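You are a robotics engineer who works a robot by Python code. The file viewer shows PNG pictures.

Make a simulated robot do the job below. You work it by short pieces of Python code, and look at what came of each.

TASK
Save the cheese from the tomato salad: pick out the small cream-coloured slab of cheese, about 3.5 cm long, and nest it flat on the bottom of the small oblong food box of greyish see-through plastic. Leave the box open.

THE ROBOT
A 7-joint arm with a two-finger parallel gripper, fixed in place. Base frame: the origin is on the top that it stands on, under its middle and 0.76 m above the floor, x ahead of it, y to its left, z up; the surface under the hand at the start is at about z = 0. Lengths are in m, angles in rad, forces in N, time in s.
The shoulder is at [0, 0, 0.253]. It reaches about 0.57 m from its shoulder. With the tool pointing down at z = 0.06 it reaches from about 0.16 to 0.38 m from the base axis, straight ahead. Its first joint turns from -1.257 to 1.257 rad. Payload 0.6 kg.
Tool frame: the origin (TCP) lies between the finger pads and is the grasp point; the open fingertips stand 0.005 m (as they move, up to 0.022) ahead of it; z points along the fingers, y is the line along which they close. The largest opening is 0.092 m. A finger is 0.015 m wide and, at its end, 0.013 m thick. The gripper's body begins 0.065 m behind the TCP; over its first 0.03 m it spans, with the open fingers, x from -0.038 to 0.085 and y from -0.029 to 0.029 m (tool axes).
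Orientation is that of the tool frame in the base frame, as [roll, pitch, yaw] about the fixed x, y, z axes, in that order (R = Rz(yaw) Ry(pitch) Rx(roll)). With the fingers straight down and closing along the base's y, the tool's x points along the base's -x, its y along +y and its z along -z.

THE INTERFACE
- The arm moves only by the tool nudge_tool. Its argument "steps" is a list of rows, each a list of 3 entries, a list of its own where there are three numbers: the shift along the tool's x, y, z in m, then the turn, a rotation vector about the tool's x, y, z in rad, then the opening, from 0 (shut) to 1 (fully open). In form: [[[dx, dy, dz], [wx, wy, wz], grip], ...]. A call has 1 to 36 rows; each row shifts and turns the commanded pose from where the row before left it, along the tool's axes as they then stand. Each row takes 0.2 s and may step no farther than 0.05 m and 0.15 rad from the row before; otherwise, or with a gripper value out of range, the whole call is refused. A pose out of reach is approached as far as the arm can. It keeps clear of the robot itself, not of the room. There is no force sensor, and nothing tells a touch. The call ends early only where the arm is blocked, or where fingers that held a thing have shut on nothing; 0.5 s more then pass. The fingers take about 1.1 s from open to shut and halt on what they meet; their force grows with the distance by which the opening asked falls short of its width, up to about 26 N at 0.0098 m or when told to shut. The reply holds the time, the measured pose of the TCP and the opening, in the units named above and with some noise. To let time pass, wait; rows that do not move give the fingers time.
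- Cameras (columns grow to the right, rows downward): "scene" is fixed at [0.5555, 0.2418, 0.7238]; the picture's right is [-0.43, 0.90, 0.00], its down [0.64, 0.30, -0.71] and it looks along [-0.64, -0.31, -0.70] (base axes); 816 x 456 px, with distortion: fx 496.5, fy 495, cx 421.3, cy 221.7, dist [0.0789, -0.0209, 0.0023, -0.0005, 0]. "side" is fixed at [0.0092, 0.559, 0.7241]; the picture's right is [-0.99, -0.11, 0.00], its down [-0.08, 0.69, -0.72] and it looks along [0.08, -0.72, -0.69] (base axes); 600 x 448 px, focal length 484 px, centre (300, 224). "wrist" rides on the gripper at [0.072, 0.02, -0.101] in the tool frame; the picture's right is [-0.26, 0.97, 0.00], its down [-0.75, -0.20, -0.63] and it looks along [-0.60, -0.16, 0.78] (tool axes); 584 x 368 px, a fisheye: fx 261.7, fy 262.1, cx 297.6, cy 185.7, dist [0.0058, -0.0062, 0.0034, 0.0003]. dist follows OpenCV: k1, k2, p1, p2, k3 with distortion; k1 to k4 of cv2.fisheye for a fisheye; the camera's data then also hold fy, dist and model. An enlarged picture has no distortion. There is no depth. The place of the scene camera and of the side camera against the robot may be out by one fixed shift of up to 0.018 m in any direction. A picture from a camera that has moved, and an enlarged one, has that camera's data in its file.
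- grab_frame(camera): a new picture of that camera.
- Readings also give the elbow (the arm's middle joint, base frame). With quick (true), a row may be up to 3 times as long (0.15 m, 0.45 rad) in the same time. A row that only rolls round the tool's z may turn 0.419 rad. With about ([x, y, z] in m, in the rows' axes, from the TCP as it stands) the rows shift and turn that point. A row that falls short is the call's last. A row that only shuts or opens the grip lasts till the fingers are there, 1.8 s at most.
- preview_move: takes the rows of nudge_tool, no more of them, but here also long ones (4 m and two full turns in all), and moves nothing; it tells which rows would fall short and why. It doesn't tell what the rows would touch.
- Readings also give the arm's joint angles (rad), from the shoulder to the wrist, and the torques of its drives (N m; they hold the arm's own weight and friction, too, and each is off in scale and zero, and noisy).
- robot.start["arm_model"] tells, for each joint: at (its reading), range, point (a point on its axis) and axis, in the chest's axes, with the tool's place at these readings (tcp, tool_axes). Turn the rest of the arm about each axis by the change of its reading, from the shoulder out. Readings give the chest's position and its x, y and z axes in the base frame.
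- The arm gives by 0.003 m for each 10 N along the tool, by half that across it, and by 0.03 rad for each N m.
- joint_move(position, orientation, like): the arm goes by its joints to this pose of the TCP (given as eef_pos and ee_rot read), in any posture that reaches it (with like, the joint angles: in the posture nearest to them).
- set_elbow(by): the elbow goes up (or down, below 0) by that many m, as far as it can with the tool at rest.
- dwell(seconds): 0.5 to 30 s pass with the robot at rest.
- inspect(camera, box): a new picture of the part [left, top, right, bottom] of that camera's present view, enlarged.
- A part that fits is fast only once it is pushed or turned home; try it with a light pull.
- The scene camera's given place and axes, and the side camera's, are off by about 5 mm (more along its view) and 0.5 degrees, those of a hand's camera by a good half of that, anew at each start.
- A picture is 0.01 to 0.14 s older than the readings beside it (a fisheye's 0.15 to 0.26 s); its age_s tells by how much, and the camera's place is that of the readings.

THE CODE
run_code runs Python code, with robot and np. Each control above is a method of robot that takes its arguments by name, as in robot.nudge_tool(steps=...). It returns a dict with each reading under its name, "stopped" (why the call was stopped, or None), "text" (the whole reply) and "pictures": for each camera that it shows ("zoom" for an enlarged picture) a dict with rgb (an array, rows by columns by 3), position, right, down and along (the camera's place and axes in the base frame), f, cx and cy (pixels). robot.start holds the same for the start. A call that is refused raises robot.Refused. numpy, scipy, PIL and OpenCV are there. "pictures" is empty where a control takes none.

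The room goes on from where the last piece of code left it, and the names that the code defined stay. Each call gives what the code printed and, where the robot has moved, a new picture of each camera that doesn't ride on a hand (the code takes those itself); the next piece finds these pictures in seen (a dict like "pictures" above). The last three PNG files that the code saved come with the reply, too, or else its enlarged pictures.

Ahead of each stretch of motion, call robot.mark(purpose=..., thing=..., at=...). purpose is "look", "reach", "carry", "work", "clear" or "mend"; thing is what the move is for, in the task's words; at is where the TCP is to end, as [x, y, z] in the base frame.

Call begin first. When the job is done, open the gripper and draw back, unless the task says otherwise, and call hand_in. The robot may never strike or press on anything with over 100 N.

Request:
begin()

```text
The code runs in /workdir/runs/start0.
clock: 0.0
eef_pos: [0.2473, 0.1436, 0.2564]
ee_rot: [-3.141, 0.0, -3.141]
width: 0.092
joint angles: [-0.525, 0.405, 0.0, 1.173, 0.017, 1.566, 0.508]
joint torques: [0.2, -4.23, -0.1, -2.36, 0.02, 0.02, -0.05]
elbow: [0.0832, 0.045, 0.4198]
chest position: [0.0001, -0.0005, 0.2529]
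chest axes: [[1.0, 0.0002, 0.0], [-0.0002, 1.0, 0.0], [0.0, 0.0, 1.0]]
at 0 s; pictures: scene, side
```

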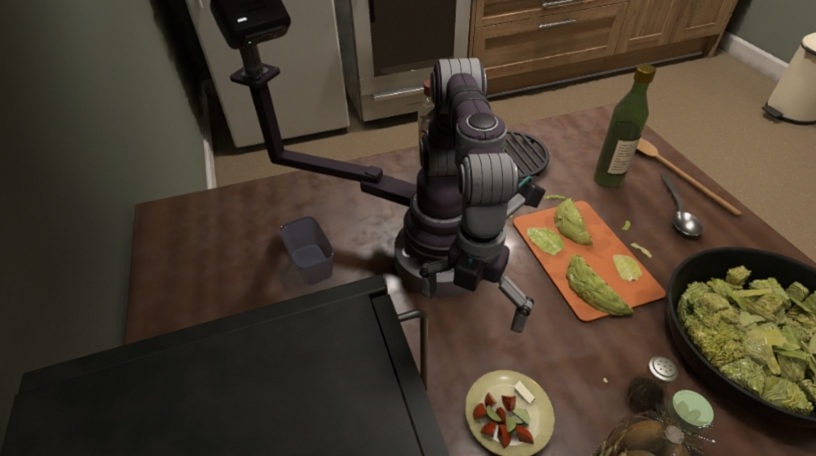

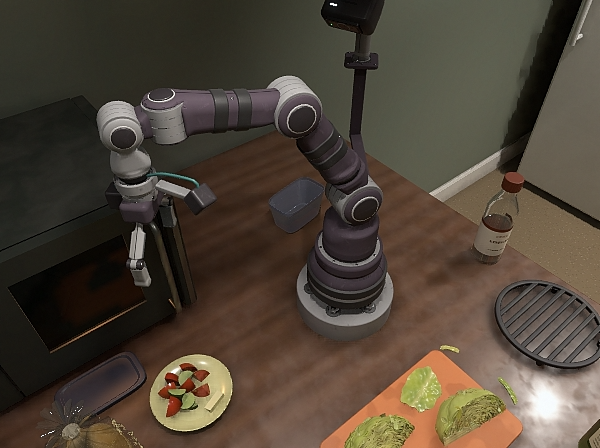

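```python
print(robot.start.keys())
print(robot.start['arm_model'])
for k,v in robot.start['pictures'].items():
    print(k,{a:b for a,b in v.items() if a!='rgb'})
from PIL import Image
z1=robot.inspect(camera='scene',box=[450,360,580,456])
z2=robot.inspect(camera='side',box=[135,340,250,440])
w=robot.grab_frame(camera='wrist')
print(z1['text']);print(w['text'])
Image.fromarray(z1['pictures']['zoom']['rgb']).save('z1.png')
Image.fromarray(z2['pictures']['zoom']['rgb']).save('z2.png')
Image.fromarray(w['pictures']['wrist']['rgb']).save('w.png')
```

```text
dict_keys(['stopped', 'text', 'clock', 'eef_pos', 'ee_rot', 'width', 'joint angles', 'joint torques', 'elbow', 'chest position', 'chest axes', 'pictures', 'arm_model'])
{'at': [-0.52587, 0.40404, -0.00035, 1.17251, 0.01728, 1.56486, 0.50807], 'range': [[-1.20428, 1.20428], [-1.46608, 2.05949], [-2.56563, 2.56563], [0.03491, 2.56563], [-1.46608, 1.46608], [-2.00713, 2.00713], [-3.00197, 3.00197]], 'point': [[0.0, 0.0, -0.103], [0.0, 0.0, 0.0], [0.0194, 0.0112, 0.0524], [0.0826, 0.0479, 0.1658], [0.2063, 0.1197, 0.1876], [0.2475, 0.1426, 0.1873], [0.2475, 0.1426, 0.1293]], 'axis': [[0.0, 0.0, -1.0], [-0.5019, 0.8649, 0.0], [0.3401, 0.1974, 0.9195], [-0.5016, 0.8651, -0.0001], [-0.0049, -0.003, -1.0], [-0.4866, 0.8736, -0.0002], [0.0002, -0.0001, -1.0]], 'slides': [False, False, False, False, False, False, False], 'tcp': [0.2475, 0.1426, 0.0033], 'tool_axes': [[-1.0, -0.0001, -0.0002], [-0.0001, 1.0, -0.0001], [0.0002, -0.0001, -1.0]]}
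scene {'position': array([0.5555, 0.2418, 0.7238]), 'right': array([-0.4312,  0.9023,  0.    ]), 'down': array([ 0.635 ,  0.3034, -0.7104]), 'along': array([-0.641 , -0.3063, -0.7038]), 'f': 496.5, 'cx': 421.3, 'cy': 221.7, 'fy': 495.0, 'dist': array([ 0.0789, -0.0209,  0.0023, -0.0005,  0.    ]), 'model': 'radial', 'age_s': 0.05}
wrist {'position': array([0.1752, 0.1613, 0.359 ]), 'right': array([2.628e-01, 9.649e-01, 6.000e-04]), 'down': array([ 0.7527, -0.2054,  0.6254]), 'along': array([ 0.6035, -0.1639, -0.7803]), 'f': 261.7, 'cx': 297.6, 'cy': 185.7, 'fy': 262.1, 'dist': array([ 0.0058, -0.0062,  0.0034,  0.0003]), 'model': 'fisheye', 'age_s': 0.183}
side {'position': array([0.0092, 0.559 , 0.7241]), 'right': array([-0.9935, -0.1142,  0.    ]), 'down': array([-0.0788,  0.686 , -0.7233]), 'along': array([ 0.0826, -0.7186, -0.6905]), 'f': 483.7, 'cx': 300.0, 'cy': 224.0, 'age_s': 0.046}
4.82 times; it has an f, cx and cy of its own
taken
at 0 s; pictures: z1.png, z2.png, w.png
```

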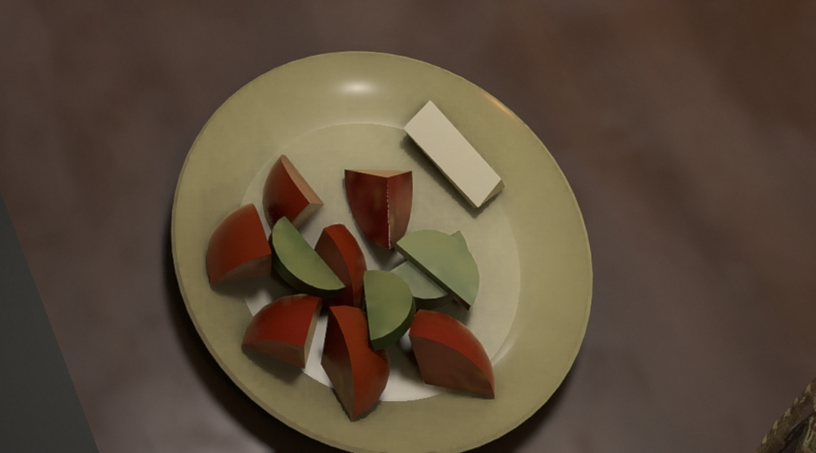

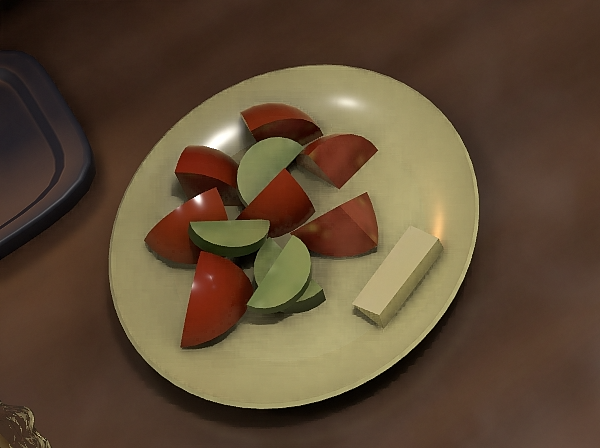

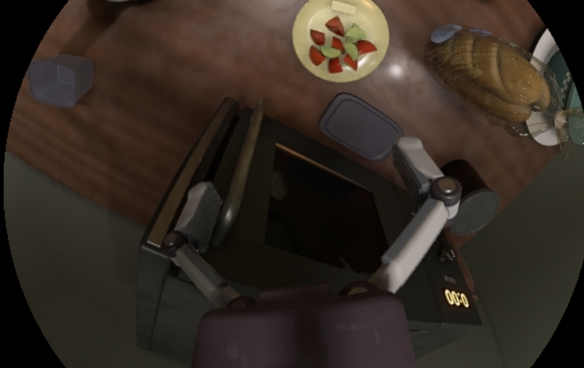

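```python
import cv2
def cam(p): return {a:b for a,b in p.items() if a!='rgb'}
def zoom(c,box,fn):
    p=robot.inspect(camera=c,box=box)['pictures']['zoom']
    Image.fromarray(p['rgb']).save(fn); return p
zc1=zoom('scene',[490,365,560,415],'z1.png')
zc2=zoom('side',[185,375,245,425],'z2.png')
zc3=zoom('wrist',[285,0,395,85],'z3.png')
print(cam(zc1),cam(zc2),cam(zc3))
```

```text
{'position': array([0.5555, 0.2418, 0.7238]), 'right': array([-0.4312,  0.9023,  0.    ]), 'down': array([ 0.635 ,  0.3034, -0.7104]), 'along': array([-0.641 , -0.3063, -0.7038]), 'f': 4563.1, 'cx': -532.9, 'cy': -1302.6, 'age_s': 0.05} {'position': array([0.0092, 0.559 , 0.7241]), 'right': array([-0.9935, -0.1142,  0.    ]), 'down': array([-0.0788,  0.686 , -0.7233]), 'along': array([ 0.0826, -0.7186, -0.6905]), 'f': 4333.6, 'cx': 1061.6, 'cy': -1353.0, 'age_s': 0.046} {'position': array([0.1752, 0.1613, 0.359 ]), 'right': array([2.628e-01, 9.649e-01, 6.000e-04]), 'down': array([ 0.7527, -0.2054,  0.6254]), 'along': array([ 0.6035, -0.1639, -0.7803]), 'f': 1090.3, 'cx': 63.2, 'cy': 1007.6, 'age_s': 0.183}
at 0 s; pictures: z1.png, z2.png, z3.png
```

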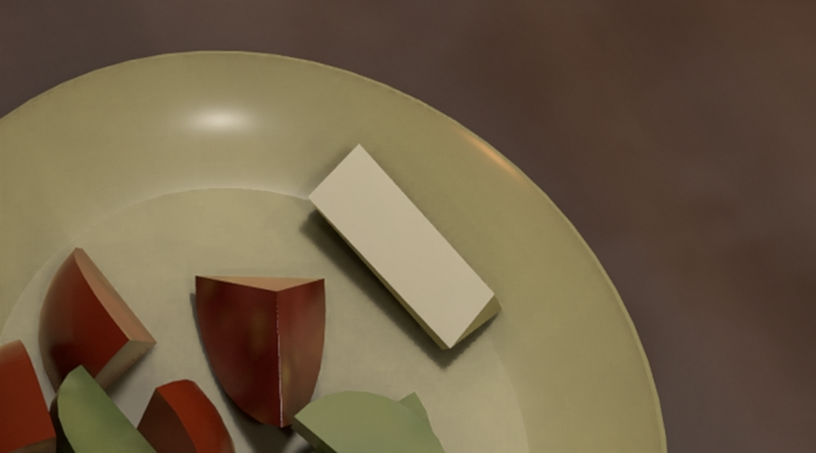

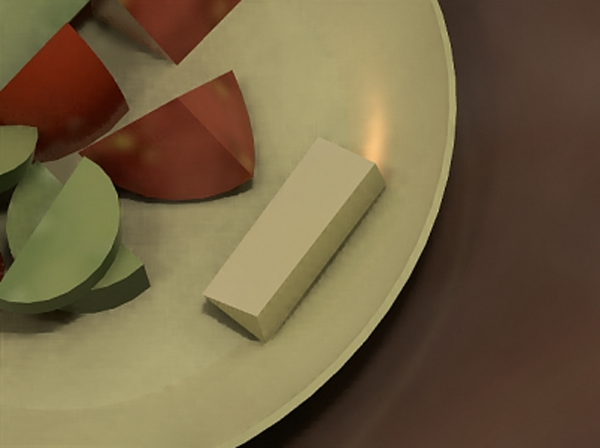

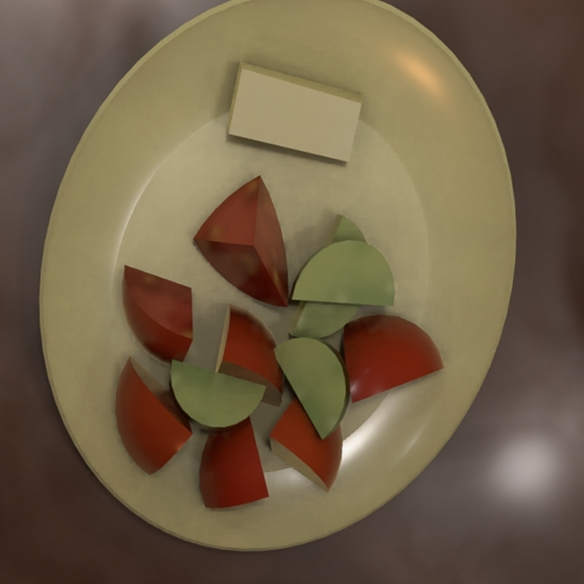

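```python
def ray(p,u,v):
    if 'dist' in p:
        K=np.array([[p['f'],0,p['cx']],[0,p['fy'],p['cy']],[0,0,1.]])
        pt=np.array([[[u,v]]],float)
        if p['model']=='fisheye': x,y=cv2.fisheye.undistortPoints(pt,K,np.array(p['dist']))[0,0]
        else: x,y=cv2.undistortPoints(pt,K,np.array(p['dist']))[0,0]
    else: x,y=(u-p['cx'])/p['f'],(v-p['cy'])/p['f']
    d=x*p['right']+y*p['down']+p['along']
    return np.array(p['position']),d/np.linalg.norm(d)
def tri(rs):
    A=np.zeros((3,3));b=np.zeros(3)
    for o,d in rs:
        M=np.eye(3)-np.outer(d,d);A+=M;b+=M@o
    X=np.linalg.solve(A,b)
    return X,[round(float(np.linalg.norm(np.cross(X-o,d))),4) for o,d in rs]
def onz(p,u,v,z):
    o,d=ray(p,u,v);return o+d*(z-o[2])/d[2]
def proj(p,X):
    X=np.atleast_2d(X)-p['position']
    c=np.stack([X@p['right'],X@p['down'],X@p['along']],1)
    if 'dist' in p:
        K=np.array([[p['f'],0,p['cx']],[0,p['fy'],p['cy']],[0,0,1.]])
        if p['model']=='fisheye': return cv2.fisheye.projectPoints(c[None],np.zeros(3),np.zeros(3),K,np.array(p['dist']))[0][0]
        return cv2.projectPoints(c,np.zeros(3),np.zeros(3),K,np.array(p['dist']))[0][:,0]
    return np.stack([p['f']*c[:,0]/c[:,2]+p['cx'],p['f']*c[:,1]/c[:,2]+p['cy']],1)
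np.set_printoptions(precision=4,suppress=True)
S=dict(A=(359,144),B=(494,293),C=(449,349),D=(309,197),Bb=(499,311))
T=dict(A=(375,163),B=(256,316),C=(204,295),D=(320,137),Bb=(265,341))
W=dict(A=(240,68),B=(360,102),C=(348,162),D=(229,134))
P={}
for k in S:
    X,e=tri([ray(zc1,*S[k]),ray(zc2,*T[k])]);P[k]=X
    print(k,X,e)
    if k in W:
        print('   w',onz(zc3,*W[k],X[2]), tri([ray(zc1,*S[k]),ray(zc2,*T[k]),ray(zc3,*W[k])]))
for a,b in ['AB','BC','CD','DA']: print(a,b,np.linalg.norm(P[a]-P[b]))
zb1=zoom('scene',[260,205,360,295],'z1.png')
zb2=zoom('side',[255,168,340,243],'z2.png')
zb3=zoom('wrist',[15,40,110,120],'z3.png')
```

```text
A [0.1649 0.2181 0.0292] [0.0018, 0.0018]
   w [0.1746 0.2037 0.0292] (array([0.1681, 0.2124, 0.0238]), [0.0076, 0.0044, 0.0102])
B [0.1789 0.2455 0.0267] [0.0019, 0.0019]
   w [0.1879 0.2302 0.0267] (array([0.182 , 0.2398, 0.0204]), [0.0079, 0.0043, 0.0102])
C [0.1893 0.2416 0.0235] [0.0018, 0.0018]
   w [0.1986 0.2269 0.0235] (array([0.1927, 0.2361, 0.018 ]), [0.0076, 0.0044, 0.0102])
D [0.1759 0.2134 0.0268] [0.0017, 0.0017]
   w [0.1857 0.1995 0.0268] (array([0.1793, 0.2079, 0.0221]), [0.0073, 0.0045, 0.0102])
Bb [0.178  0.2469 0.0204] [0.0017, 0.0017]
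A B 0.030863699372157397
B C 0.011549479041278366
C D 0.031357393760429696
D A 0.012214029224830563
at 0 s; pictures: z1.png, z2.png, z3.png
```

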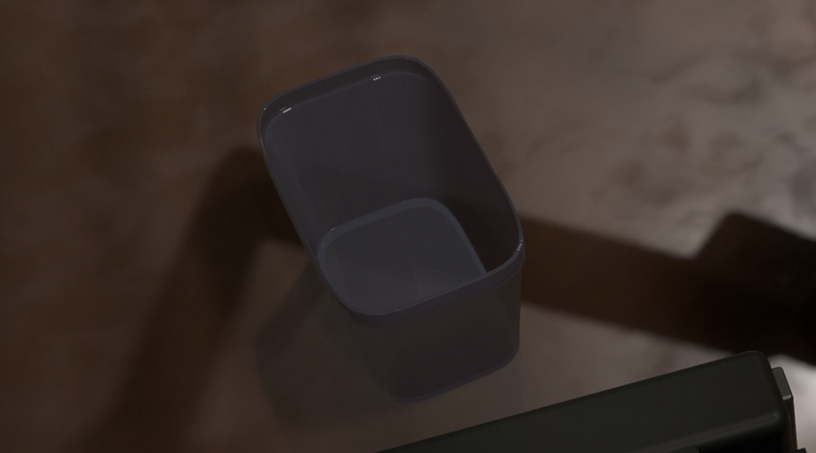

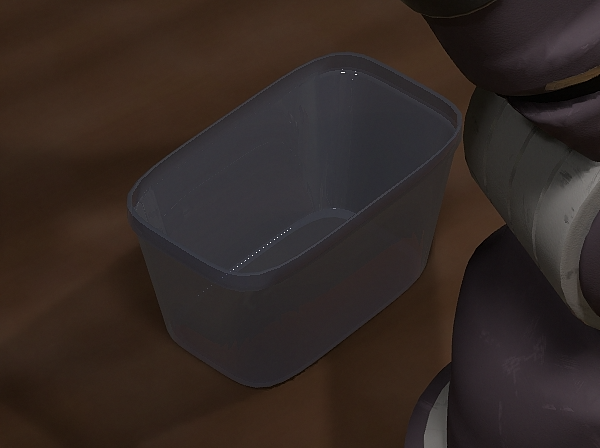

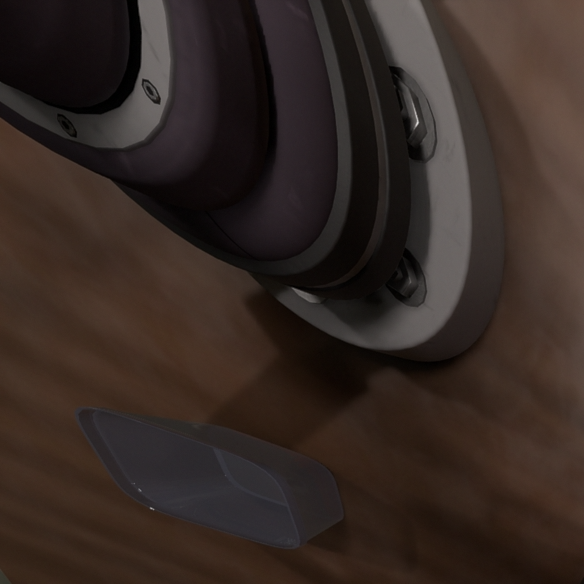

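```python
zg1=zoom('scene',[400,230,560,345],'z1.png')
zg2=zoom('side',[85,165,235,300],'z2.png')
zg3=zoom('side',[280,240,410,350],'z3.png')
```

```text
at 0 s; pictures: z1.png, z2.png, z3.png
```

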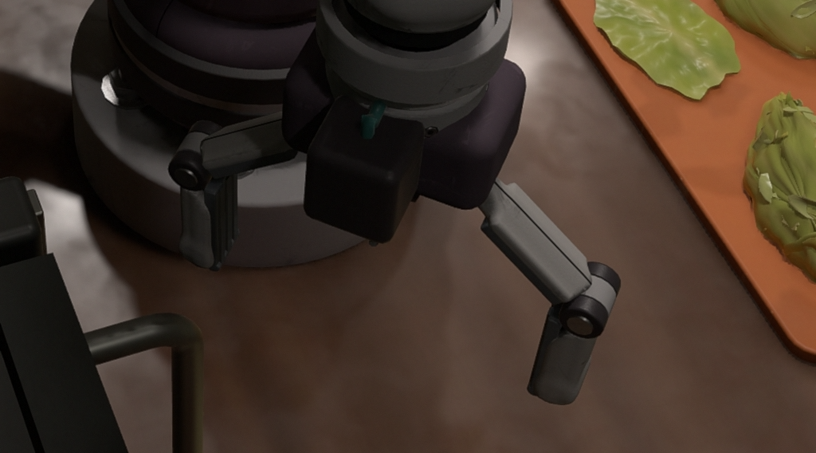

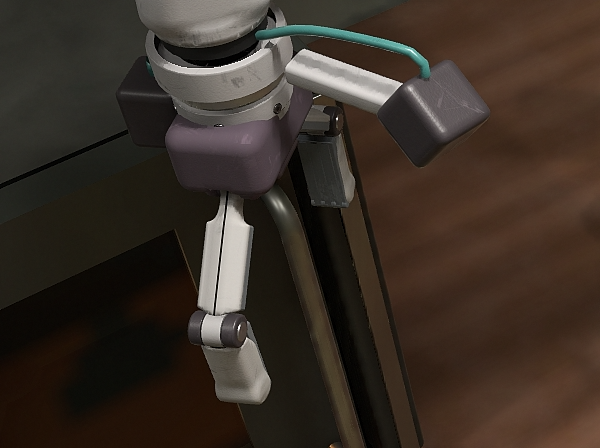

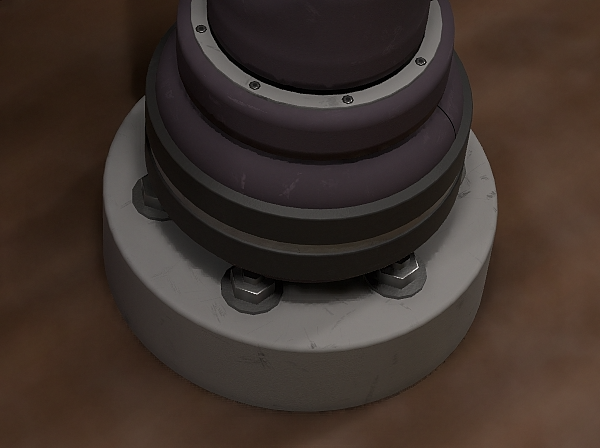

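```python
def gam(img,g=0.6): return (255*(img/255.)**g).astype(np.uint8)
def overlay(p,pts,fn=None,g=0.7,lines=None,col=(255,0,0),img=None):
    im=gam(p['rgb'],g).copy() if img is None else img
    if pts is not None and len(pts):
        for u,v in proj(p,np.array(pts)): cv2.circle(im,(int(round(u)),int(round(v))),2,col,-1)
    for L in (lines or []):
        uv=np.round(proj(p,np.array(L))).astype(np.int32); cv2.polylines(im,[uv],False,col,1,cv2.LINE_AA)
    if fn: Image.fromarray(im).save(fn)
    return im
tcp=np.array(robot.start['eef_pos'])
tips=[tcp+[sx*0.0075,sy*0.046,-0.005] for sx in(-1,1) for sy in (-1,1)]
f1=robot.inspect(camera='scene',box=[405,250,545,340])['pictures']['zoom']
f2=robot.inspect(camera='side',box=[110,190,200,295])['pictures']['zoom']
f3=robot.inspect(camera='scene',box=[380,215,500,300])['pictures']['zoom']
overlay(f1,tips,'z1.png');overlay(f2,tips,'z2.png');overlay(f3,tips,'z3.png');
```

```text
at 0 s; pictures: z1.png, z2.png, z3.png
```

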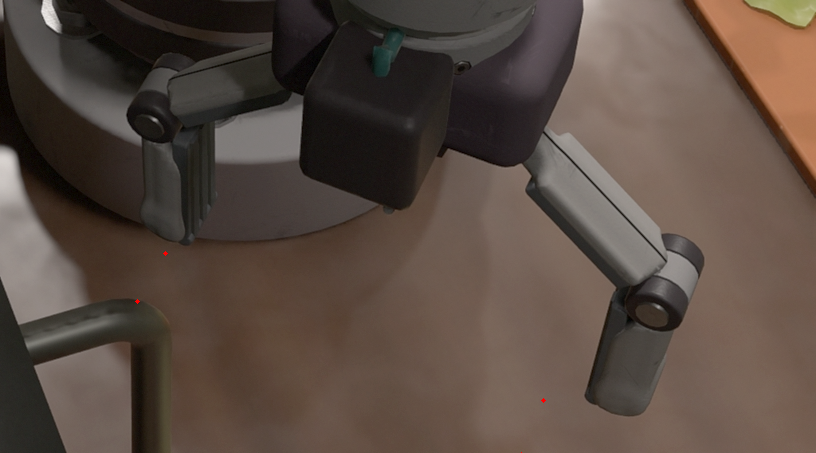

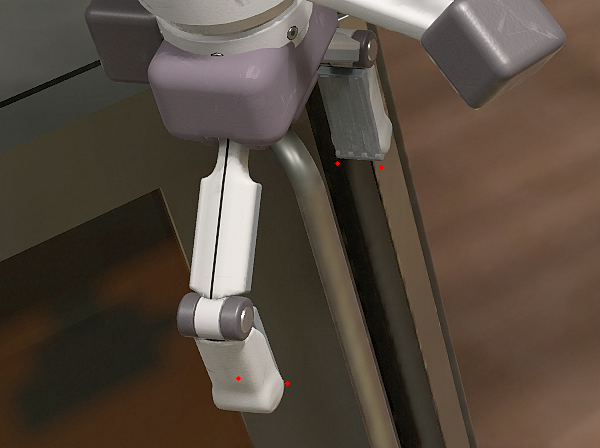

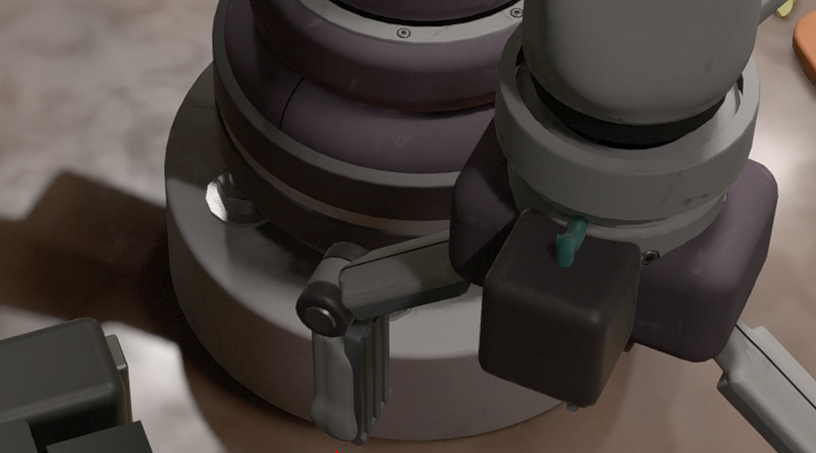

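```python
w1=robot.inspect(camera='wrist',box=[145,165,255,275])['pictures']['zoom']
w2=robot.inspect(camera='wrist',box=[375,120,485,230])['pictures']['zoom']
w3=robot.inspect(camera='wrist',box=[20,42,105,118])['pictures']['zoom']
overlay(w1,tips,'z1.png');overlay(w2,tips,'z2.png');overlay(w3,None,'z3.png',g=0.5);
```

```text
at 0 s; pictures: z1.png, z2.png, z3.png
```

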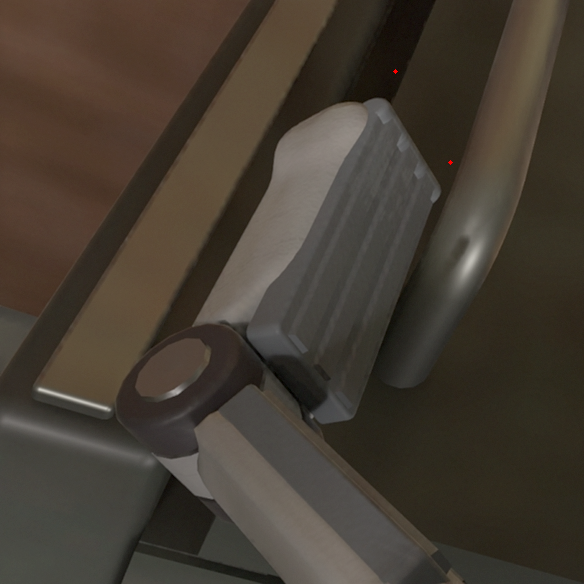

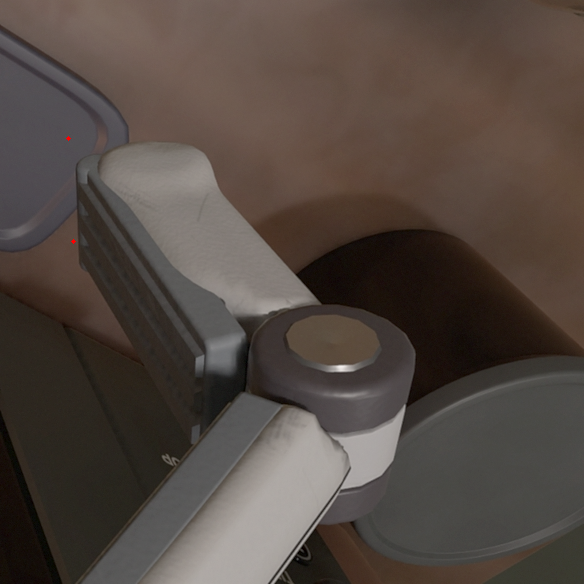

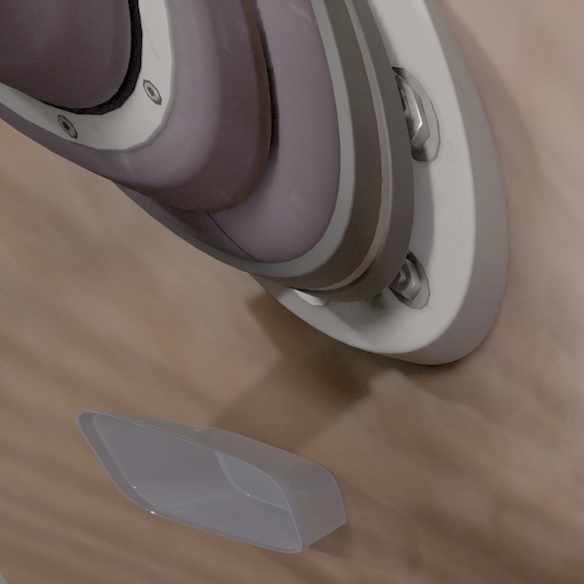

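```python
def enh(p,fn,crop=None,s=1,lo=None,hi=None):
    im=p['rgb'].astype(float)
    if crop: im=im[crop[1]:crop[3],crop[0]:crop[2]]
    lo=np.percentile(im,0.5) if lo is None else lo; hi=np.percentile(im,97) if hi is None else hi
    im=np.clip((im-lo)/(hi-lo),0,1)*255
    im=cv2.resize(im.astype(np.uint8),None,fx=s,fy=s,interpolation=cv2.INTER_CUBIC)
    Image.fromarray(im).save(fn);return im
enh(zb1,'z1.png',[200,0,600,450],2);enh(zb2,'z2.png',[100,0,500,440],2,hi=85);enh(w3,'z3.png',[50,380,380,580],3);
```

```text
at 0 s; pictures: z1.png, z2.png, z3.png
```

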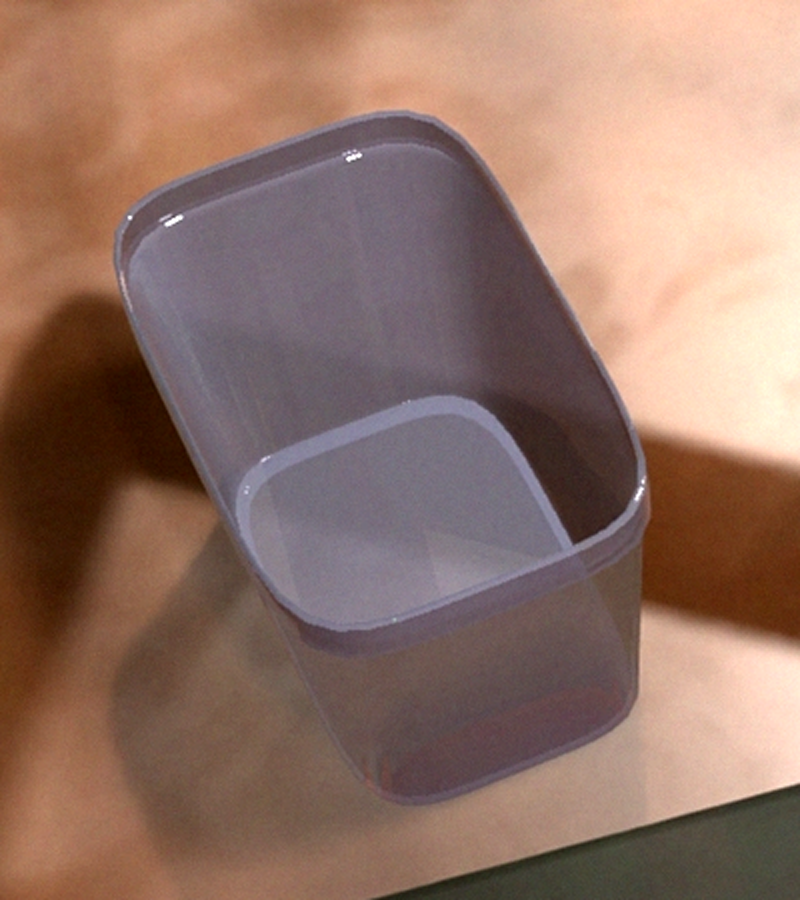

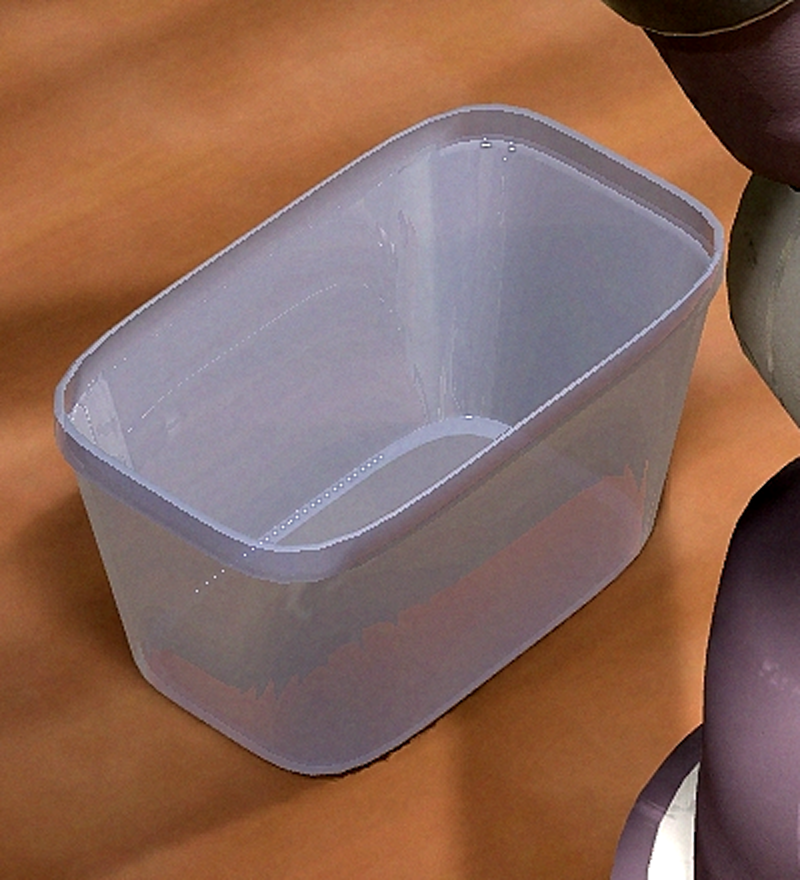

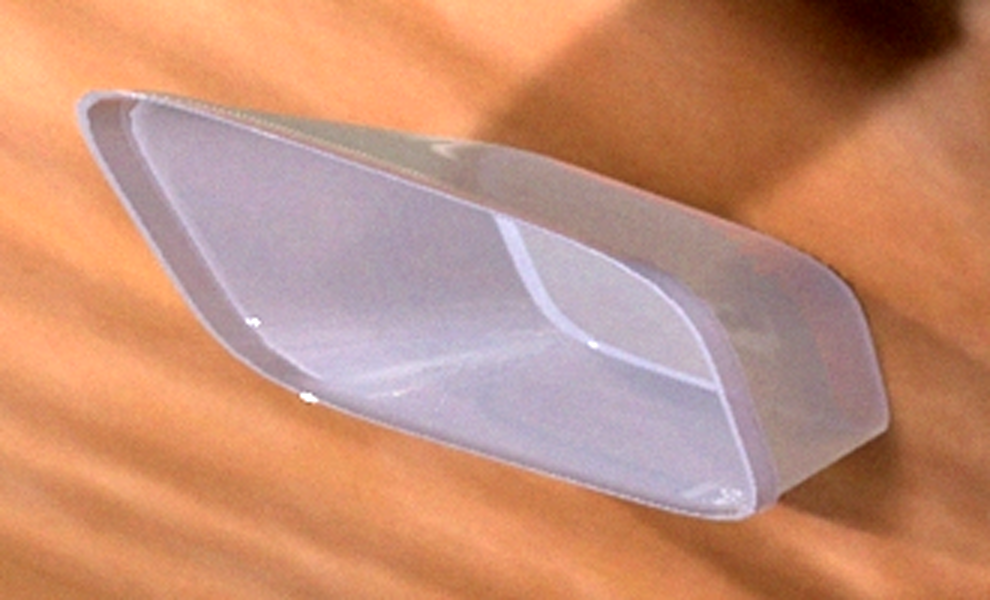

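```python
from scipy.optimize import least_squares
from scipy.spatial.transform import Rotation as Rot
zs=z1['pictures']['zoom'];zt=z2['pictures']['zoom']
R0=Rot.from_euler('xyz',robot.start['ee_rot']).as_matrix()
def which(p):
    if np.allclose(p['position'],[0.5555,0.2418,0.7238],atol=2e-3):return 0
    if np.allclose(p['position'],[0.0092,0.559,0.7241],atol=2e-3):return 1
    return 2
def corr(p,c):
    i=which(p);q=dict(p);t=c[i][:3];w_=c[i][3:]
    A=np.stack([p['right'],p['down'],p['along']],1)
    if i==2: t=A@t
    A=A@Rot.from_rotvec(w_).as_matrix()
    q['position']=p['position']+t;q['right'],q['down'],q['along']=A.T
    return q
feat={k:[(zc1,S[k]),(zc2,T[k]),(zc3,W[k])] for k in 'ABCD'}
feat['Bb']=[(zc1,S['Bb']),(zc2,T['Bb'])]
for n,(a,b,c) in enumerate([((345,170),(367,192),(193,240)),((412,171),(377,251),(260,176)),((388,248),(290,233),(288,306)),((494,397),(181,347),(443,368)),((353,420),(144,241),(328,491)),((283,155),(378,150),(124,265)),((323,204),(339,188),(192,289))]):
    feat['t%d'%(n+1)]=[(zs,a),(zt,b),(zc3,c)]
m1=lambda L:[(x/2+200,y/2) for x,y in L]; m2=lambda L:[(x/2+100,y/2) for x,y in L]; m3=lambda L:[(x/3+50,y/3+380) for x,y in L]
rim=[(zb1,m1([(118,255),(130,218),(165,187),(260,151),(360,119),(400,113),(440,122),(480,166),(530,250),(590,355),(630,440),(643,485),(620,525),(570,552),(480,590),(395,622),(340,629),(295,617),(255,570),(200,465),(150,360),(125,295)])),
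(zb2,m2([(59,410),(75,368),(120,325),(250,235),(400,138),(450,113),(495,106),(550,120),(640,170),(700,208),(720,245),(700,285),(620,350),(510,430),(400,510),(350,540),(300,550),(250,542),(170,502),(90,450)])),
(w3,m3([(80,110),(110,94),(200,112),(350,160),(500,210),(620,260),(680,310),(718,385),(750,470),(745,512),(700,516),(550,475),(400,428),(308,398),(230,345),(160,250),(105,165)]))]
bot=[(zb1,m1([(400,803),(440,802),(520,772),(600,737),(632,710)])),(zb2,m2([(150,685),(230,738),(290,770),(325,774),(380,755),(480,683),(600,590),(640,555)])),(w3,m3([(850,285),(875,350),(888,420)]))]
flo=[(zb1,m1([(243,520),(262,475),(340,440),(420,408),(460,405),(500,435),(560,535)])),(zb2,m2([(280,530),(380,462),(460,425),(500,430)])),(w3,m3([(505,225),(545,305),(595,347),(700,385)]))]
basec=[(zg3,[(137,338),(200,388),(300,411),(400,390),(455,345)]),(f3,[(190,330),(240,385),(300,420),(430,439),(500,427)]),(w3,[(440,364),(480,342),(503,298),(509,250)])]
screws=[(zg3,[(201,29),(254,86),(347,99),(420,62)]),(f3,[(403,33),(517,12)]),(w3,[(66,126),(152,92)])]
# (picture, uv, sx, sy)
tipo=[(f1,(189,245),1,-1),(f1,(215,197),-1,-1),(f1,(586,401),1,1),(f2,(338,158),1,-1),(f2,(383,160),-1,-1),(w1,(384,98),-1,-1),(w1,(442,192),1,-1),(w2,(77,160),-1,1),(w2,(80,266),1,1)]
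capo=[(f1,(150,126),1,-1),(f1,(651,314),1,1),(f2,(371,47),-1,-1),(f2,(247,320),-1,1),(w1,(171,367),-1,-1),(w2,(333,340),-1,1)]
def sdr(X,cx,cy,th,a,b,r):
    d=X[:2]-[cx,cy];u=abs(d[0]*np.cos(th)+d[1]*np.sin(th))-a+r;v=abs(-d[0]*np.sin(th)+d[1]*np.cos(th))-b+r
    return np.hypot(max(u,0),max(v,0))+min(max(u,v),0)-r
def rr(p,uv,X):
    o,d=ray(p,*uv);return np.cross(X-o,d)
keys=list(feat)
def res(x):
    c=x[:18].reshape(3,6);sh=x[18:21];bx=x[21:35];ex=x[35:44];F=x[44:].reshape(-1,3)
    r=[sh/0.01,(c[0,:3]-sh)/0.004,(c[1,:3]-sh)/0.004,c[2,:3]/0.002,c[0,3:]/0.006,c[1,3:]/0.006,c[2,3:]/0.004]
    for k,X in zip(keys,F):
        for p,uv in feat[k]: r.append(rr(corr(p,c),uv,X)/0.0004)
    for L,z,abr,s in((rim,bx[3],bx[4:7],0.0006),(bot,0.001,bx[7:10],0.001),(flo,bx[10],bx[11:14],0.001)):
        for p,U in L:
            q=corr(p,c); r.append([sdr(onz(q,*uv,z),*bx[:3],*abr)/s for uv in U])
    r.append((bx[11:13]-bx[7:9]+0.002)/0.001)
    for p,U in basec:
        q=corr(p,c); r.append([(np.linalg.norm(onz(q,*uv,0)[:2])-ex[0])/0.001 for uv in U])
    for p,U in screws:
        q=corr(p,c); r.append([(np.linalg.norm(onz(q,*uv,ex[2])[:2])-ex[1])/0.0005 for uv in U])
    for p,uv,sx,sy in tipo: r.append(rr(corr(p,c),uv,tcp+[sx*ex[3],sy*ex[4],ex[5]])/0.0006)
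    for p,uv,sx,sy in capo: r.append(rr(corr(p,c),uv,tcp+[sx*ex[6],sy*ex[7],ex[8]])/0.0005)
    r.append((ex[3:6]-[0.0075,0.046,-0.005])/0.001)
    return np.concatenate([np.ravel(a) for a in r])
tcp=np.array([0.2474,0.1429,0.2563])
x0=np.concatenate([np.zeros(21),[0.06,-0.2,0.7,0.06,0.05,0.03,0.012,0.04,0.025,0.01,0.003,0.04,0.024,0.01],[0.08,0.05,0.12,0.0075,0.046,-0.005,0.009,0.055,0.03]]+[tri([ray(p,*uv) for p,uv in feat[k]])[0] for k in keys])
sol=least_squares(res,x0,x_scale=0.01,loss='soft_l1');x=sol.x
C=x[:18].reshape(3,6);bx=x[21:35];ex=x[35:44];F=dict(zip(keys,x[44:].reshape(-1,3)))
sd=np.sqrt(np.diag(np.linalg.inv(sol.jac.T@sol.jac)))
print(sol.cost,len(sol.fun),np.abs(sol.fun).max());print(C);print(x[18:21]);print('box',bx,'\n',sd[21:35]);print(ex)
for k in F: print(k,F[k])
print(sd[44:47])
```

```text
34.19308493897097 288 2.29032357197359
[[ 0.0066 -0.0093 -0.0134 -0.0035 -0.0025  0.001 ]
 [ 0.0065 -0.0123 -0.0142  0.0007 -0.0004  0.0002]
 [-0.0009 -0.0018  0.0017  0.0041  0.0033 -0.0001]]
[ 0.0062 -0.0101 -0.0131]
box [ 0.1095 -0.2121  0.949   0.0646  0.0595  0.034   0.0195  0.0476  0.0273
  0.0148  0.0018  0.0449  0.0257  0.0151] 
 [0.0006 0.001  0.0047 0.001  0.0003 0.0002 0.0007 0.001  0.0008 0.002
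 0.0019 0.0012 0.0007 0.0024]
[ 0.0844  0.0463  0.1513  0.0076  0.0465 -0.0039  0.0086  0.0559  0.0349]
A [0.1729 0.2061 0.0134]
B [0.1869 0.2336 0.0109]
C [0.1976 0.2299 0.0081]
D [0.1841 0.2016 0.0112]
Bb [0.1861 0.2352 0.0049]
t1 [0.2032 0.1893 0.0074]
t2 [0.1946 0.2084 0.0061]
t3 [0.2238 0.2099 0.0133]
t4 [0.2503 0.2508 0.0081]
t5 [0.2741 0.2162 0.0084]
t6 [0.2045 0.1704 0.0027]
t7 [0.2144 0.1869 0.0034]
[0.0006 0.0006 0.0014]
at 0 s; pictures: none, as the robot has not moved
```

```python
def rrect(cx,cy,th,a,b,r,z):
    pts=[]
    for k,(su,sv) in enumerate([(1,1),(-1,1),(-1,-1),(1,-1)]):
        for t in np.linspace(k*np.pi/2,(k+1)*np.pi/2,8):
            u=su*(a-r)+r*np.cos(t);v=sv*(b-r)+r*np.sin(t)
            pts.append([cx+u*np.cos(th)-v*np.sin(th),cy+u*np.sin(th)+v*np.cos(th),z])
    return pts+pts[:1]
Ls=[rrect(*bx[:3],*bx[4:7],bx[3]),rrect(*bx[:3],*bx[7:10],0)]
a=overlay(corr(zb1,C),None,lines=Ls)[:448];b=overlay(corr(zb2,C),None,lines=Ls)
Image.fromarray(np.hstack([a,b])).save('z3.png')
enh(zc1,'z1.png',[280,120,530,390],3.5,hi=230);enh(zc2,'z2.png',[180,120,410,360],4,hi=210);
```

```text
at 0 s; pictures: z3.png, z1.png, z2.png
```

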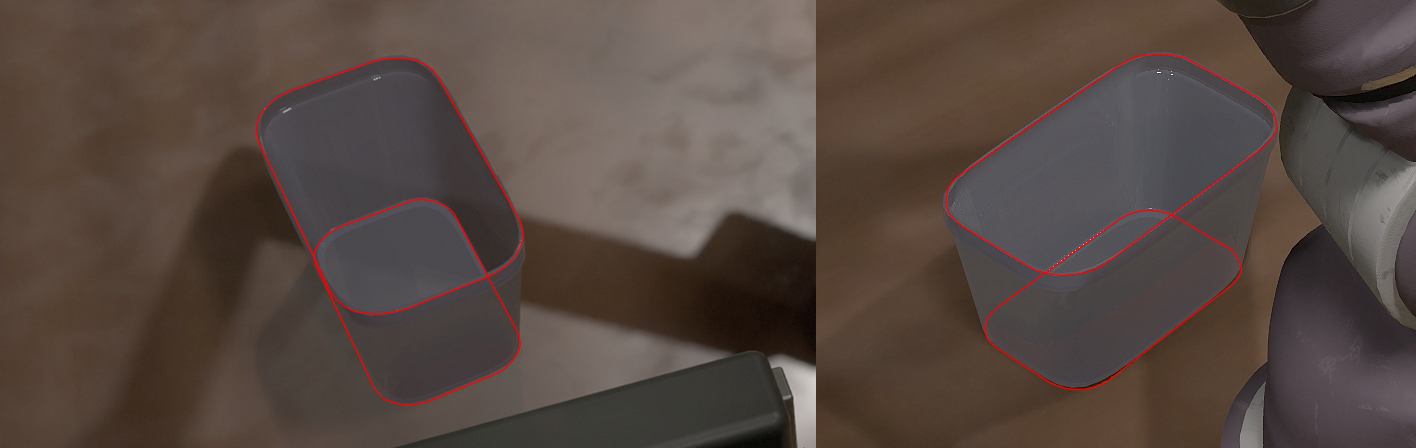

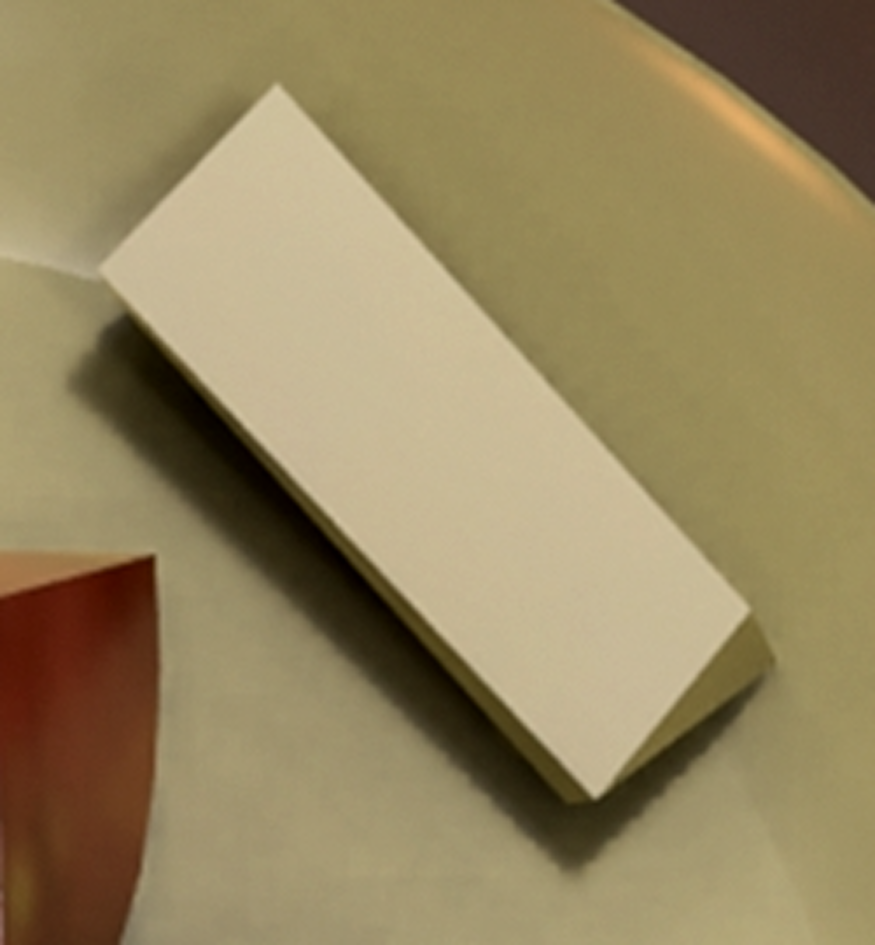

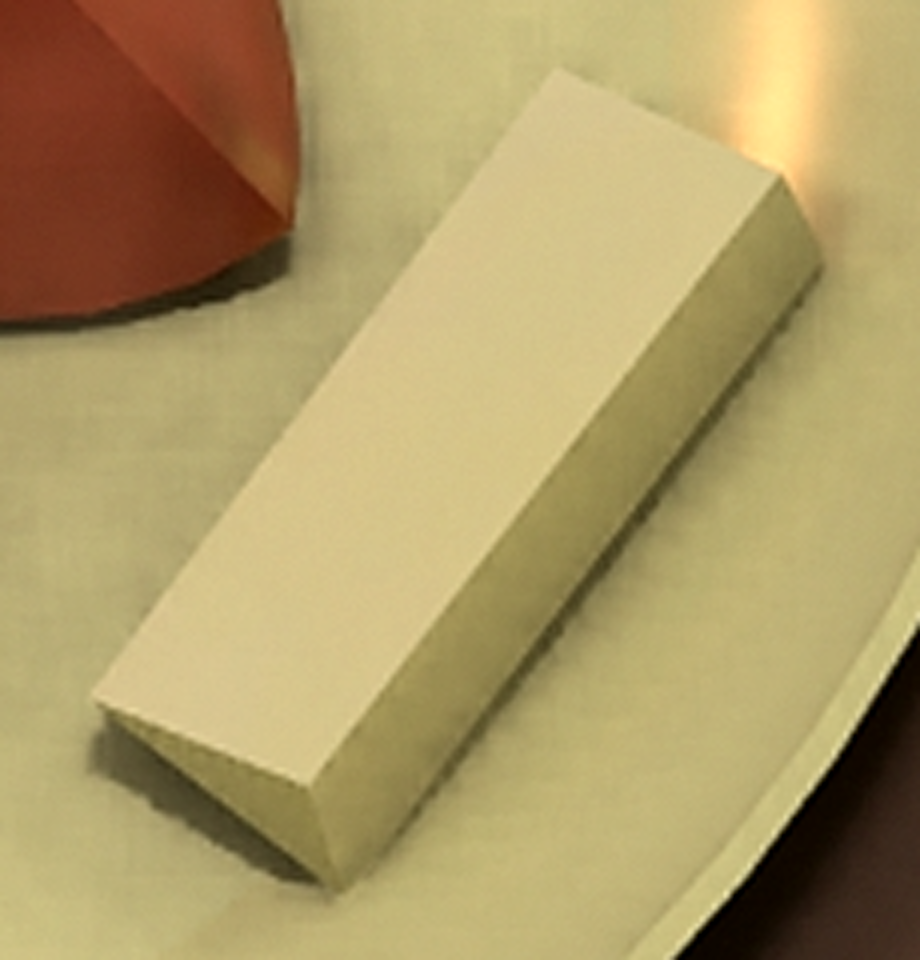

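```python
ma=robot.inspect(camera='scene',box=[300,255,480,400])['pictures']['zoom']
mb=robot.inspect(camera='side',box=[0,80,230,340])['pictures']['zoom']
mc=robot.inspect(camera='wrist',box=[120,85,300,280])['pictures']['zoom']
overlay(ma,None,'z1.png',g=0.55);overlay(mb,None,'z2.png',g=0.55);overlay(mc,None,'z3.png',g=0.55);
```

```text
at 0 s; pictures: z1.png, z2.png, z3.png
```

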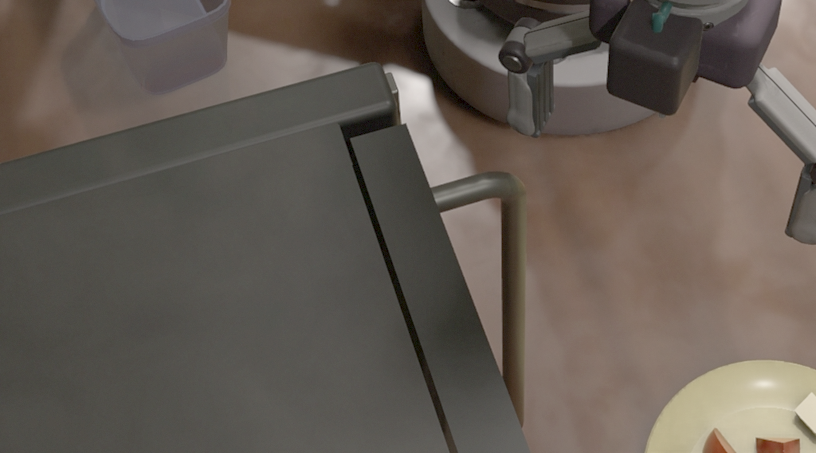

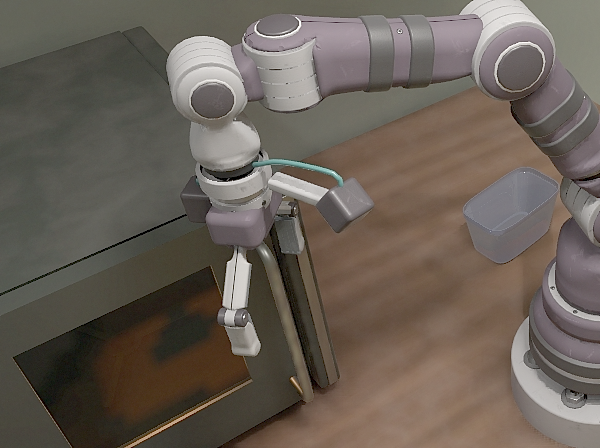

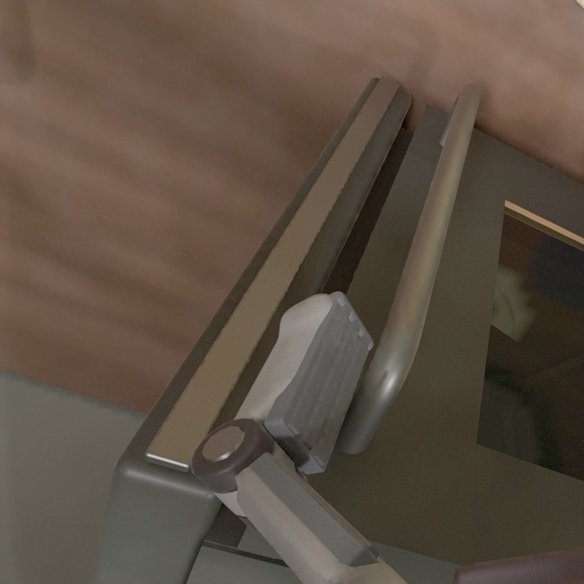

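```python
def T3(*obs): return tri([ray(corr(p,C),*uv) for p,uv in obs])
sc=robot.start['pictures']['scene'];si=robot.start['pictures']['side'];wr=robot.start['pictures']['wrist']
print('mw top corner',T3((ma,(378,65)),(mc,(120,465))))
print('mw bottom corner',T3((mb,(338,382)),(mc,(376,78))))
print('handle top',T3((ma,(512,186)),(mc,(388,380))))
print('handle bot',T3((mb,(308,398)),(mc,(470,90))))
print('mw back top',T3((sc,(24,374)),(si,(84,96))))
print('pole elbow',T3((sc,(277,157)),(si,(356,135))))
print('pole head',T3((sc,(255,74)),(si,(361,60))))
# plate
prim=[(zs,[(172,230),(200,130),(270,70),(355,51),(450,72),(530,130),(580,210),(592,290),(565,380),(500,440),(250,415),(195,330)]),
(zt,[(109,265),(135,175),(210,100),(330,65),(410,90),(465,150),(479,210),(455,295),(380,372),(265,408),(170,380),(125,325)]),
(zc3,[(40,300),(65,170),(130,55),(440,45),(495,130),(516,230),(490,370),(400,495),(250,550),(130,510),(60,410)])]
pflo=[(zc1,[(100,218),(150,197),(230,188),(300,196),(500,355),(520,400),(528,440)]),(zc3,[(120,250),(150,180),(215,120),(370,128),(410,175),(430,250),(250,472)]),(zc2,[(50,410),(150,398),(220,368)])]
def fitc(L,x0):
    f=lambda x:np.array([np.linalg.norm(onz(corr(p,C),*uv,x[2])[:2]-x[:2])-x[3] for p,U in L for uv in U])
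    s=least_squares(f,x0);return s.x,np.abs(s.fun).max()
print('rim',fitc(prim,[0.22,0.21,0.015,0.07]));print('floor',fitc(pflo,[0.22,0.21,0.005,0.045]))
```

```text
mw top corner (array([0.2611, 0.0359, 0.269 ]), [0.0003, 0.0003])
mw bottom corner (array([ 0.2654,  0.031 , -0.0013]), [0.0006, 0.0006])
handle top (array([0.2722, 0.0931, 0.2459]), [0.0021, 0.0021])
handle bot (array([0.2694, 0.0925, 0.0531]), [0.0009, 0.0009])
mw back top (array([ 0.5035, -0.2101,  0.2661]), [0.0001, 0.0001])
pole elbow (array([-0.0019, -0.3425,  0.1314]), [0.0015, 0.0015])
pole head (array([ 0.0015, -0.338 ,  0.3026]), [0.0, 0.0])
rim (array([0.2231, 0.2067, 0.0115, 0.0628]), np.float64(0.003174190126985915))
floor (array([0.2227, 0.2071, 0.0027, 0.0431]), np.float64(0.0008940635373956285))
at 0 s; pictures: none, as the robot has not moved
```

```python
from scipy.spatial.transform import Slerp
def unit(v): v=np.array(v,float);return v/np.linalg.norm(v)
def frame(n,y):
    z=-unit(n);y=unit(np.array(y)-np.dot(y,z)*z);return np.stack([np.cross(y,z),y,z],1)
top=np.array([F[k] for k in 'ABCD']);cc=top.mean(0)
n=np.linalg.svd(top-cc)[2][2];n*=np.sign(n[2]);print(cc,n,np.degrees(np.arccos(n[2])))
Rg=frame(n,[0.39,0.92,0]);print(Rg)
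def rows_from(p0,Rr,poses):
    rows=[]
    for p,R_,g in poses:
        rows.append([(Rr.T@(p-p0)).tolist(),Rot.from_matrix(Rr.T@R_).as_rotvec().tolist(),float(g)]);p0,Rr=p,R_
    return rows
def ease(t): return t*t*(3-2*t)
def bez(Ps,s):
    Ps=[np.array(p,float) for p in Ps]
    while len(Ps)>1: Ps=[a*(1-s)+b*s for a,b in zip(Ps,Ps[1:])]
    return Ps[0]
def slerp(Ra,Rb,s): return Ra@Rot.from_rotvec(s*Rot.from_matrix(Ra.T@Rb).as_rotvec()).as_matrix()
rd=[robot.grab_frame(camera='side') for _ in range(6)]
print([r.get('eef_pos') for r in rd], rd[0].keys())
cp=tcp.copy();cR=np.diag([-1.,1,-1])
hov=cc+n*0.052
N=12
poses=[]
for i in range(1,N+1):
    s=ease(i/N)
    poses.append((bez([cp,cp+[-0.02,0.04,-0.035],hov+n*0.07,hov],s),slerp(cR,Rg,min(1,s*1.1)),1-(1-0.46)*min(1,s*1.2)))
rows=rows_from(cp,cR,poses)
print(max(np.linalg.norm(r[0]) for r in rows))
print(robot.preview_move(steps=rows)['text'])
```

```text
[0.1854 0.2178 0.0109] [ 0.2148 -0.0071  0.9766] 12.4102016654071
[[-0.9019  0.3748 -0.2148]
 [ 0.3823  0.924   0.0071]
 [ 0.2011 -0.0757 -0.9766]]
[None, None, None, None, None, None] dict_keys(['stopped', 'text', 'taken', 'pictures'])
0.029297360401110837
every row is in reach
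at 0 s; pictures: scene, side
```

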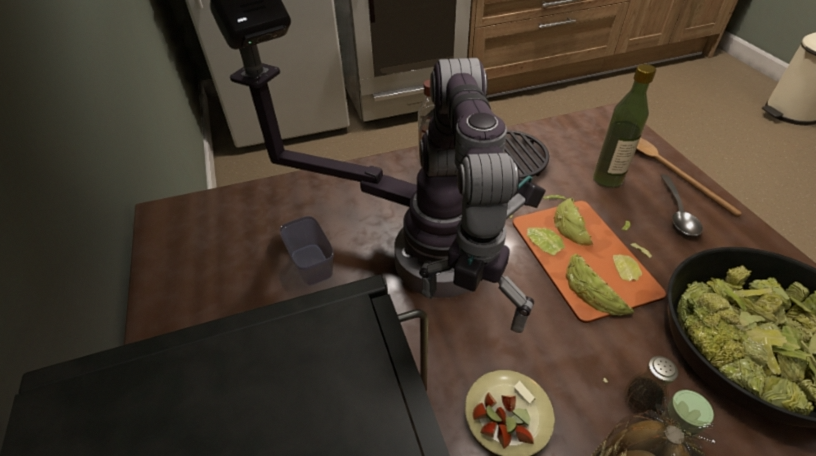

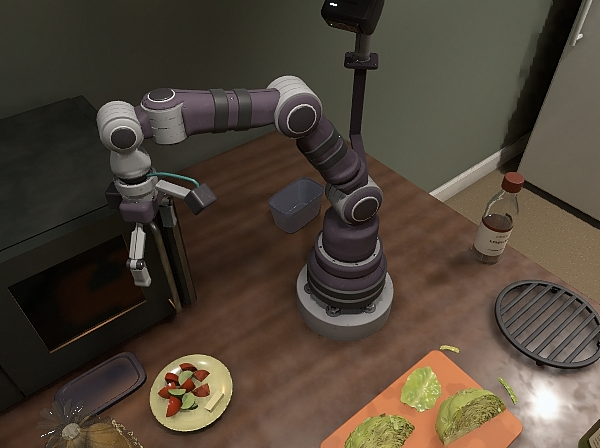

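```python
Rb=frame([0,0,1],[np.cos(bx[2]),np.sin(bx[2]),0]);bc=np.array([bx[0],bx[1],0])
full=poses+[(cc+n*0.016,Rg,0.46),(cc+n*0.08,Rg,0.3),(np.array([0.17,0.1,0.13]),slerp(Rg,Rb,.6),0.3),(np.array([0.18,0.0,0.14]),Rb,0.3),(np.array([0.165,-0.11,0.14]),Rb,0.3),(bc+[0,0,0.12],Rb,0.3),(bc+[0,0,0.025],Rb,0.3)]
t=robot.preview_move(steps=rows_from(cp,cR,full))['text'];print(t)
def show(r):
    print(r['stopped'],r['clock'],r['eef_pos'],r['ee_rot'],r['width'],r['joint angles'],r['joint torques'],list(r['pictures']))
    Rm=Rot.from_euler('xyz',r['ee_rot']).as_matrix()
    print('err',np.array(r['eef_pos'])-cp,Rot.from_matrix(cR.T@Rm).as_rotvec())
def go(poses):
    global cp,cR
    r=robot.nudge_tool(steps=rows_from(cp,cR,poses));cp,cR=poses[-1][0].copy(),poses[-1][1].copy();show(r);return r
if 'every row is in reach' in t:
    robot.mark(purpose='reach',thing='slab of cheese',at=(cc+n*0.016).tolist())
    r1=go(poses)
    h0=robot.grab_frame(camera='wrist')['pictures']['wrist']
    overlay(corr(h0,C),top,'z1.png',g=0.8)
    print(proj(corr(h0,C),top))
```

```text
every row is in reach
None 3.0 [0.1993, 0.2167, 0.0628] [-3.065, -0.2, 2.741] 0.0424 [-0.553, 0.937, 0.351, 1.386, 0.229, 0.986, 0.998] [0.47, -4.62, 0.55, -1.55, -0.16, 0.05, -0.04] []
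err [ 0.0028 -0.0007  0.0011] [-0.0007 -0.0025 -0.0002]
[[272.2825 122.9339]
 [320.3759 115.1643]
 [325.4078 130.4935]
 [278.2317 139.3026]]
at 3 s; pictures: scene, side, z1.png
```

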